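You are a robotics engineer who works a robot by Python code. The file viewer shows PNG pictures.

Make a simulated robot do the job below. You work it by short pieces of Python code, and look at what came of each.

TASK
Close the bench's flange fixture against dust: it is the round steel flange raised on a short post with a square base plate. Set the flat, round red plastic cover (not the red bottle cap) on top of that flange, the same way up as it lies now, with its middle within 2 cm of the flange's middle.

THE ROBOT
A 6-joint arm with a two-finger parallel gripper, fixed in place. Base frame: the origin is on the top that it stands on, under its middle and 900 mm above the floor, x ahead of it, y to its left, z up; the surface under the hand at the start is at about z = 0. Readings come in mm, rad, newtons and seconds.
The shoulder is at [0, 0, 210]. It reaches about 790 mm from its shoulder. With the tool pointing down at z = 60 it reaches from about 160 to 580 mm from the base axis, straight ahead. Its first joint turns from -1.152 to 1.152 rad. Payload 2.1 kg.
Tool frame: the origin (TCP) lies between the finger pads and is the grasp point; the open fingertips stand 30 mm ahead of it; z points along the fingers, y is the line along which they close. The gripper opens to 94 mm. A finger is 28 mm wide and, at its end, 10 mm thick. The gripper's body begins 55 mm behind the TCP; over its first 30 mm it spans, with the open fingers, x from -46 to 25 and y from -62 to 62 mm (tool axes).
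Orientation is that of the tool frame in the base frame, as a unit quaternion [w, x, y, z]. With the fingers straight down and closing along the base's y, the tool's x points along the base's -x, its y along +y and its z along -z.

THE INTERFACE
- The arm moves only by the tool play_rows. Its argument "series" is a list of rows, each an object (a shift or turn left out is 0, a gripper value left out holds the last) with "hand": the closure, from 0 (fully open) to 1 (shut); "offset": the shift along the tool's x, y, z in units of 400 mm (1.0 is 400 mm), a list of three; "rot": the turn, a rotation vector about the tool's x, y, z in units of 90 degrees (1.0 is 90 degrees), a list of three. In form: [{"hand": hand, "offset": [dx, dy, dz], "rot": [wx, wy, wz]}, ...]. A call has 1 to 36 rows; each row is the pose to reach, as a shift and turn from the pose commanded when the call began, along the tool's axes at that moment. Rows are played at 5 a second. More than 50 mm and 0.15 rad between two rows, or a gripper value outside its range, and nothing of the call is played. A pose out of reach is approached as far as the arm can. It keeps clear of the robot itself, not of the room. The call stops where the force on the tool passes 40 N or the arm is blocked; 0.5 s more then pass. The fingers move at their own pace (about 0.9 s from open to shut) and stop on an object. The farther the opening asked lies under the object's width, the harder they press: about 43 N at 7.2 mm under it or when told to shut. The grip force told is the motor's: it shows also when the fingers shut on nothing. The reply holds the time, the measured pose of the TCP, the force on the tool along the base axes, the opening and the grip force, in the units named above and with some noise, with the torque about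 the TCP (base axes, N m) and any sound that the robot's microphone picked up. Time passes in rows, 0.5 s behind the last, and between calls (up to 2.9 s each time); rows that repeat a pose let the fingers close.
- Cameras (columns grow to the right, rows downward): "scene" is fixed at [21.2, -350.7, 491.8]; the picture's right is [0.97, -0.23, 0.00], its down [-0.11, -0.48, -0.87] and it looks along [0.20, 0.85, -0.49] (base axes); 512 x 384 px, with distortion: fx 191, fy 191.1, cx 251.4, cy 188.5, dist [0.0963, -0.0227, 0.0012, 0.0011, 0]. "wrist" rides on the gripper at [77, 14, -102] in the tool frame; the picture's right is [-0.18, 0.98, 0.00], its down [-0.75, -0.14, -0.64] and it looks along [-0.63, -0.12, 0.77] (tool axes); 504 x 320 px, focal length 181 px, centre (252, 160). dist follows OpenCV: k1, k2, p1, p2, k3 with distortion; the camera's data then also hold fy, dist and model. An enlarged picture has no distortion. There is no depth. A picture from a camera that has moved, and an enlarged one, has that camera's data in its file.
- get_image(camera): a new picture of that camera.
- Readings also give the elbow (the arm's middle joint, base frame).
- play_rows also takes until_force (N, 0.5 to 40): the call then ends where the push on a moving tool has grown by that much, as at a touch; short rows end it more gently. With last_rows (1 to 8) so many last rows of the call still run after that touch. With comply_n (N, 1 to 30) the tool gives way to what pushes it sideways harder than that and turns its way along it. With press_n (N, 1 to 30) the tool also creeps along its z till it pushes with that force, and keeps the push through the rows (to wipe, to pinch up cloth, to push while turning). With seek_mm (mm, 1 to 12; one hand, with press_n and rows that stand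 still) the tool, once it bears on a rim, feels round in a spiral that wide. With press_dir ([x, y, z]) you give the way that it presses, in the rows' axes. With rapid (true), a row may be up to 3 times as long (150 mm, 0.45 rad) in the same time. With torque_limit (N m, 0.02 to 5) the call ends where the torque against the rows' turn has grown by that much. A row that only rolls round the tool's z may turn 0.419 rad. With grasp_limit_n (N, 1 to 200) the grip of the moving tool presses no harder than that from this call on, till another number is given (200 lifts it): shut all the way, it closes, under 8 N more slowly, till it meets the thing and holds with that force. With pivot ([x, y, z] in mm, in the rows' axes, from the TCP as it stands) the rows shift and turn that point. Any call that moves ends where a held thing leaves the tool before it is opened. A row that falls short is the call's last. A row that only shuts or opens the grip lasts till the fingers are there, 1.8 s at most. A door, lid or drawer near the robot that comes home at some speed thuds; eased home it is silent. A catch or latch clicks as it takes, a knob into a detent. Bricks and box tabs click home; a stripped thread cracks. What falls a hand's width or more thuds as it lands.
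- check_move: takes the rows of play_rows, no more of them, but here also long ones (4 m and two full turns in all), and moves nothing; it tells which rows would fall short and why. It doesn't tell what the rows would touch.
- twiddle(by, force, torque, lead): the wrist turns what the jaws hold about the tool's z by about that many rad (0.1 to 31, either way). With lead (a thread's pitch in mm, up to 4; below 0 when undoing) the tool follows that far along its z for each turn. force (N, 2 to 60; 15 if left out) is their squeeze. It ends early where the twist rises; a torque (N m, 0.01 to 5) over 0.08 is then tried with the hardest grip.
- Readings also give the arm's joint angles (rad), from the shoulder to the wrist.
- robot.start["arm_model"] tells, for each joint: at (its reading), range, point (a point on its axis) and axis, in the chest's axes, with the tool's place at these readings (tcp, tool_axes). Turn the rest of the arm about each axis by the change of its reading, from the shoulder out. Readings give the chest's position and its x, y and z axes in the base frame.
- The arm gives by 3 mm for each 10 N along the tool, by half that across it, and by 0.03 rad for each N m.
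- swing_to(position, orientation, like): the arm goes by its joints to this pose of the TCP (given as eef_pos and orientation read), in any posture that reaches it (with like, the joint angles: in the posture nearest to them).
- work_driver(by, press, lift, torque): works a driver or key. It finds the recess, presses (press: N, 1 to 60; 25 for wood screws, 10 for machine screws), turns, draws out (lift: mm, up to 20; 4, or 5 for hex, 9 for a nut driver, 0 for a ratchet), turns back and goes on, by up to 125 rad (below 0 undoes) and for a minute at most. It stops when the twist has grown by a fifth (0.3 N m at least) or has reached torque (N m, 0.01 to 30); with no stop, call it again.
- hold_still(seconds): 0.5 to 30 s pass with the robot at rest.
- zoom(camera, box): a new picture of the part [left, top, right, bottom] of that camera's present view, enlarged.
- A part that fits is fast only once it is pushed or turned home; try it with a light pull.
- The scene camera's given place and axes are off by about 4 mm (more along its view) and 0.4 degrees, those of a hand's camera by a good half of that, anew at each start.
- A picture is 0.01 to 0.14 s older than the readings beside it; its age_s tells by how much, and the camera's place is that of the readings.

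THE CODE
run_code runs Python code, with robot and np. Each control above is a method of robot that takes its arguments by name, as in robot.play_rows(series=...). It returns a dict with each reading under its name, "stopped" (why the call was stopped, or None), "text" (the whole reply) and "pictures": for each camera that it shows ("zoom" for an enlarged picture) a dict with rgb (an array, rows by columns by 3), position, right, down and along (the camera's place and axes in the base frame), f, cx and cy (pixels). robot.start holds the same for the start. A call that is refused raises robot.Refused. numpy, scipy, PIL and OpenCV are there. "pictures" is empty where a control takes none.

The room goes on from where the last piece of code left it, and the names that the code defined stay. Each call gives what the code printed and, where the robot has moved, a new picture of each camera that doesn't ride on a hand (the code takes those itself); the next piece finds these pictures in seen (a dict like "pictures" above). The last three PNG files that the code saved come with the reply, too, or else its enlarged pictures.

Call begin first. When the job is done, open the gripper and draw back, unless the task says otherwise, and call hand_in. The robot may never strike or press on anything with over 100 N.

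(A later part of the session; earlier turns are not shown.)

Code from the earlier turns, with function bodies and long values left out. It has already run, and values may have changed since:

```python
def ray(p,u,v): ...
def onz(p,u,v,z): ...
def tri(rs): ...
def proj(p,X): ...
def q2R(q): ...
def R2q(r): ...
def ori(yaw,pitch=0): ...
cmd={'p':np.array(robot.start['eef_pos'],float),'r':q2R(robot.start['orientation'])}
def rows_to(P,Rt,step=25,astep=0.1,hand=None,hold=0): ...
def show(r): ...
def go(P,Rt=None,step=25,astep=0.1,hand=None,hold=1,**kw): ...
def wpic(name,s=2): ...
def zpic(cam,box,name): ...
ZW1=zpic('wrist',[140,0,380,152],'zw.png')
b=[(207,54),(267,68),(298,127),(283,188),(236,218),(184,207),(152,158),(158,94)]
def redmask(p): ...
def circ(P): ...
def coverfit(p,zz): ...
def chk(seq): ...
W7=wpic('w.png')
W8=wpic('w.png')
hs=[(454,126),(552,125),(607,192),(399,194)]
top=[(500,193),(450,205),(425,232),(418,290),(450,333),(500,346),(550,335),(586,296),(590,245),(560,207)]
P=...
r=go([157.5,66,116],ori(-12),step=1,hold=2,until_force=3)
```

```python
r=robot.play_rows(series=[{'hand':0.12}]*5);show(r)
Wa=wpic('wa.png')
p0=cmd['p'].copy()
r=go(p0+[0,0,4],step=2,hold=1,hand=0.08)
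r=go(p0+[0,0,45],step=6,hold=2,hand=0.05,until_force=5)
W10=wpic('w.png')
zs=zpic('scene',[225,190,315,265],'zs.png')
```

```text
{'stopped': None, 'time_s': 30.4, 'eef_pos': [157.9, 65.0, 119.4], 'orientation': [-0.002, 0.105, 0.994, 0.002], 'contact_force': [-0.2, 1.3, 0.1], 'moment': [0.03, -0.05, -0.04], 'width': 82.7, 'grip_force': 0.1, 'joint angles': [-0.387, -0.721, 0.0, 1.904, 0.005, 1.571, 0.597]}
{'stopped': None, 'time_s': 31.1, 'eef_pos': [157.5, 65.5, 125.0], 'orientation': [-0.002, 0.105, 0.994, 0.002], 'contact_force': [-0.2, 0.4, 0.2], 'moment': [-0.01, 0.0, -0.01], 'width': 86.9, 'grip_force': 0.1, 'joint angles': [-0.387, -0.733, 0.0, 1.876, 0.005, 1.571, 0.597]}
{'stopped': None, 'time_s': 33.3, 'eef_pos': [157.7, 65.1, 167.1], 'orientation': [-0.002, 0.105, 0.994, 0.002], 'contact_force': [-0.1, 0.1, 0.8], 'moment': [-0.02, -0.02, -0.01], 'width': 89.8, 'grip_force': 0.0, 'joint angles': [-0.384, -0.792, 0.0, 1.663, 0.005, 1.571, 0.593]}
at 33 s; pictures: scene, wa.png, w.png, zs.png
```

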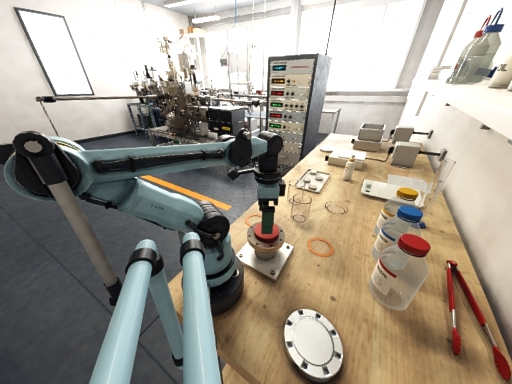

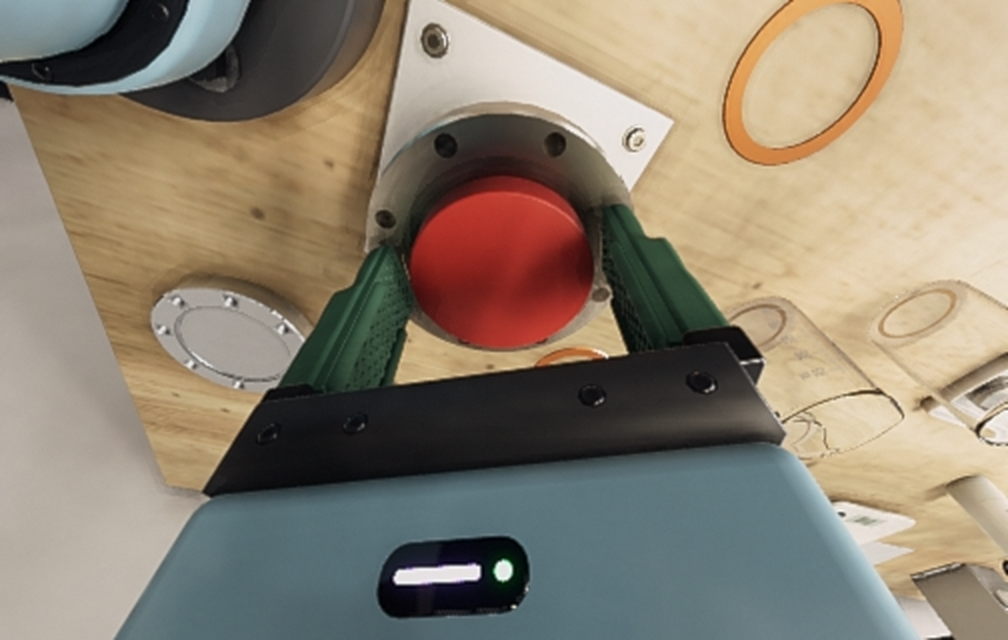

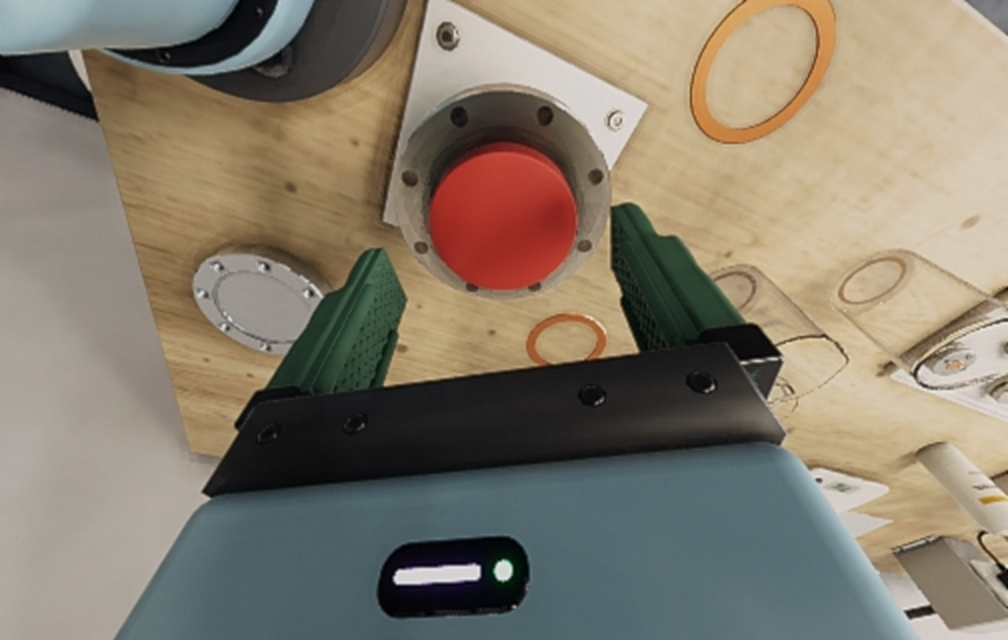

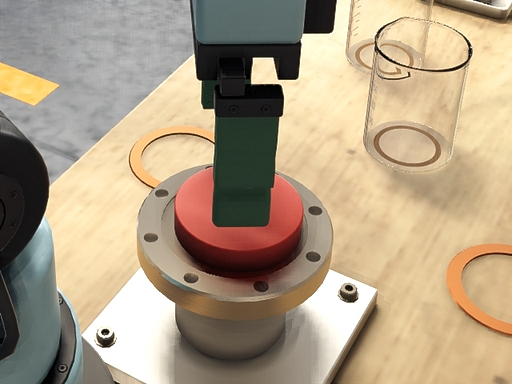

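```python
go([175,68,200],ori(-12),step=12,hand=0.0)
go([220,70,250],ori(0,15),step=15,astep=0.07,hold=3)
ZW2=zpic('wrist',[140,0,380,152],'zw.png')
for zz in (100,103): print(zz,coverfit(ZW2,zz))
print('flange',circ(np.array([onz(ZW1,*t,89) for t in b])))
go([285,78,320],ori(0),step=20,hold=2)
robot.hold_still(seconds=2)
zs=zpic('scene',[220,180,360,285],'zs.png')
```

```text
{'stopped': None, 'time_s': 34.5, 'eef_pos': [174.8, 68.6, 203.2], 'orientation': [0.002, 0.105, 0.995, -0.003], 'contact_force': [0.1, -0.2, 0.4], 'moment': [-0.02, 0.02, -0.02], 'width': 93.9, 'grip_force': 0.0, 'joint angles': [-0.386, -0.705, 0.0, 1.576, -0.007, 1.571, 0.593]}
{'stopped': None, 'time_s': 36.2, 'eef_pos': [218.9, 70.5, 251.4], 'orientation': [-0.131, -0.001, 0.991, -0.003], 'contact_force': [-0.2, -0.5, 0.6], 'moment': [0.0, 0.03, -0.02], 'width': 93.9, 'grip_force': 0.1, 'joint angles': [-0.26, -0.283, 0.0, 1.609, 0.065, 1.826, 0.267]}
100 (array([159.88003681,  63.79434142]), np.float64(36.66377023202833), np.float64(0.1777252632777035))
103 (array([160.01136974,  64.04995985]), np.float64(36.256395007228164), np.float64(0.17575053813017377))
flange (array([157.32048029,  64.94019725]), np.float64(49.36520075353988), np.float64(0.275726538715151))
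{'stopped': None, 'time_s': 37.7, 'eef_pos': [283.3, 78.7, 322.9], 'orientation': [0.0, 0.0, 1.0, -0.001], 'contact_force': [-0.4, 0.9, 0.7], 'moment': [0.0, 0.0, -0.01], 'width': 93.9, 'grip_force': 0.0, 'joint angles': [-0.272, -0.192, 0.0, 1.318, -0.003, 1.569, 0.271]}
at 40 s; pictures: scene, zw.png, zs.png
```

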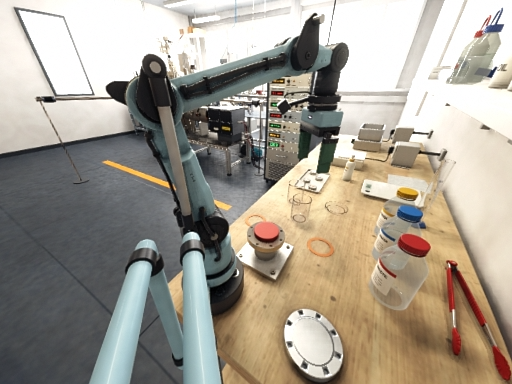

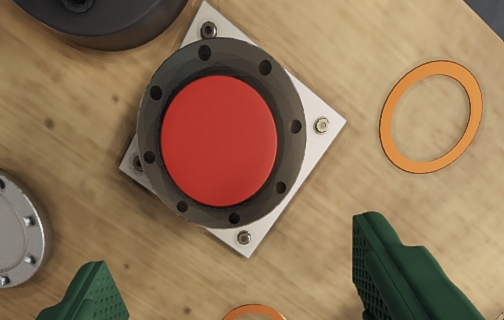

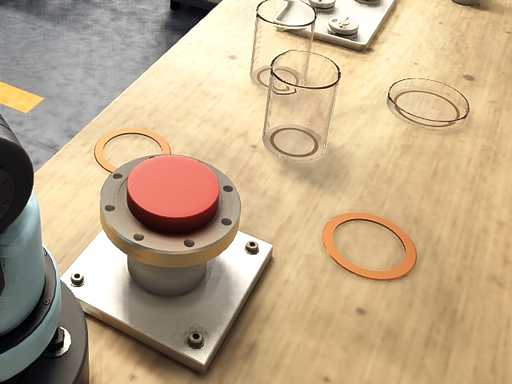

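Request:
hand_in()

```text
Handed in.
```

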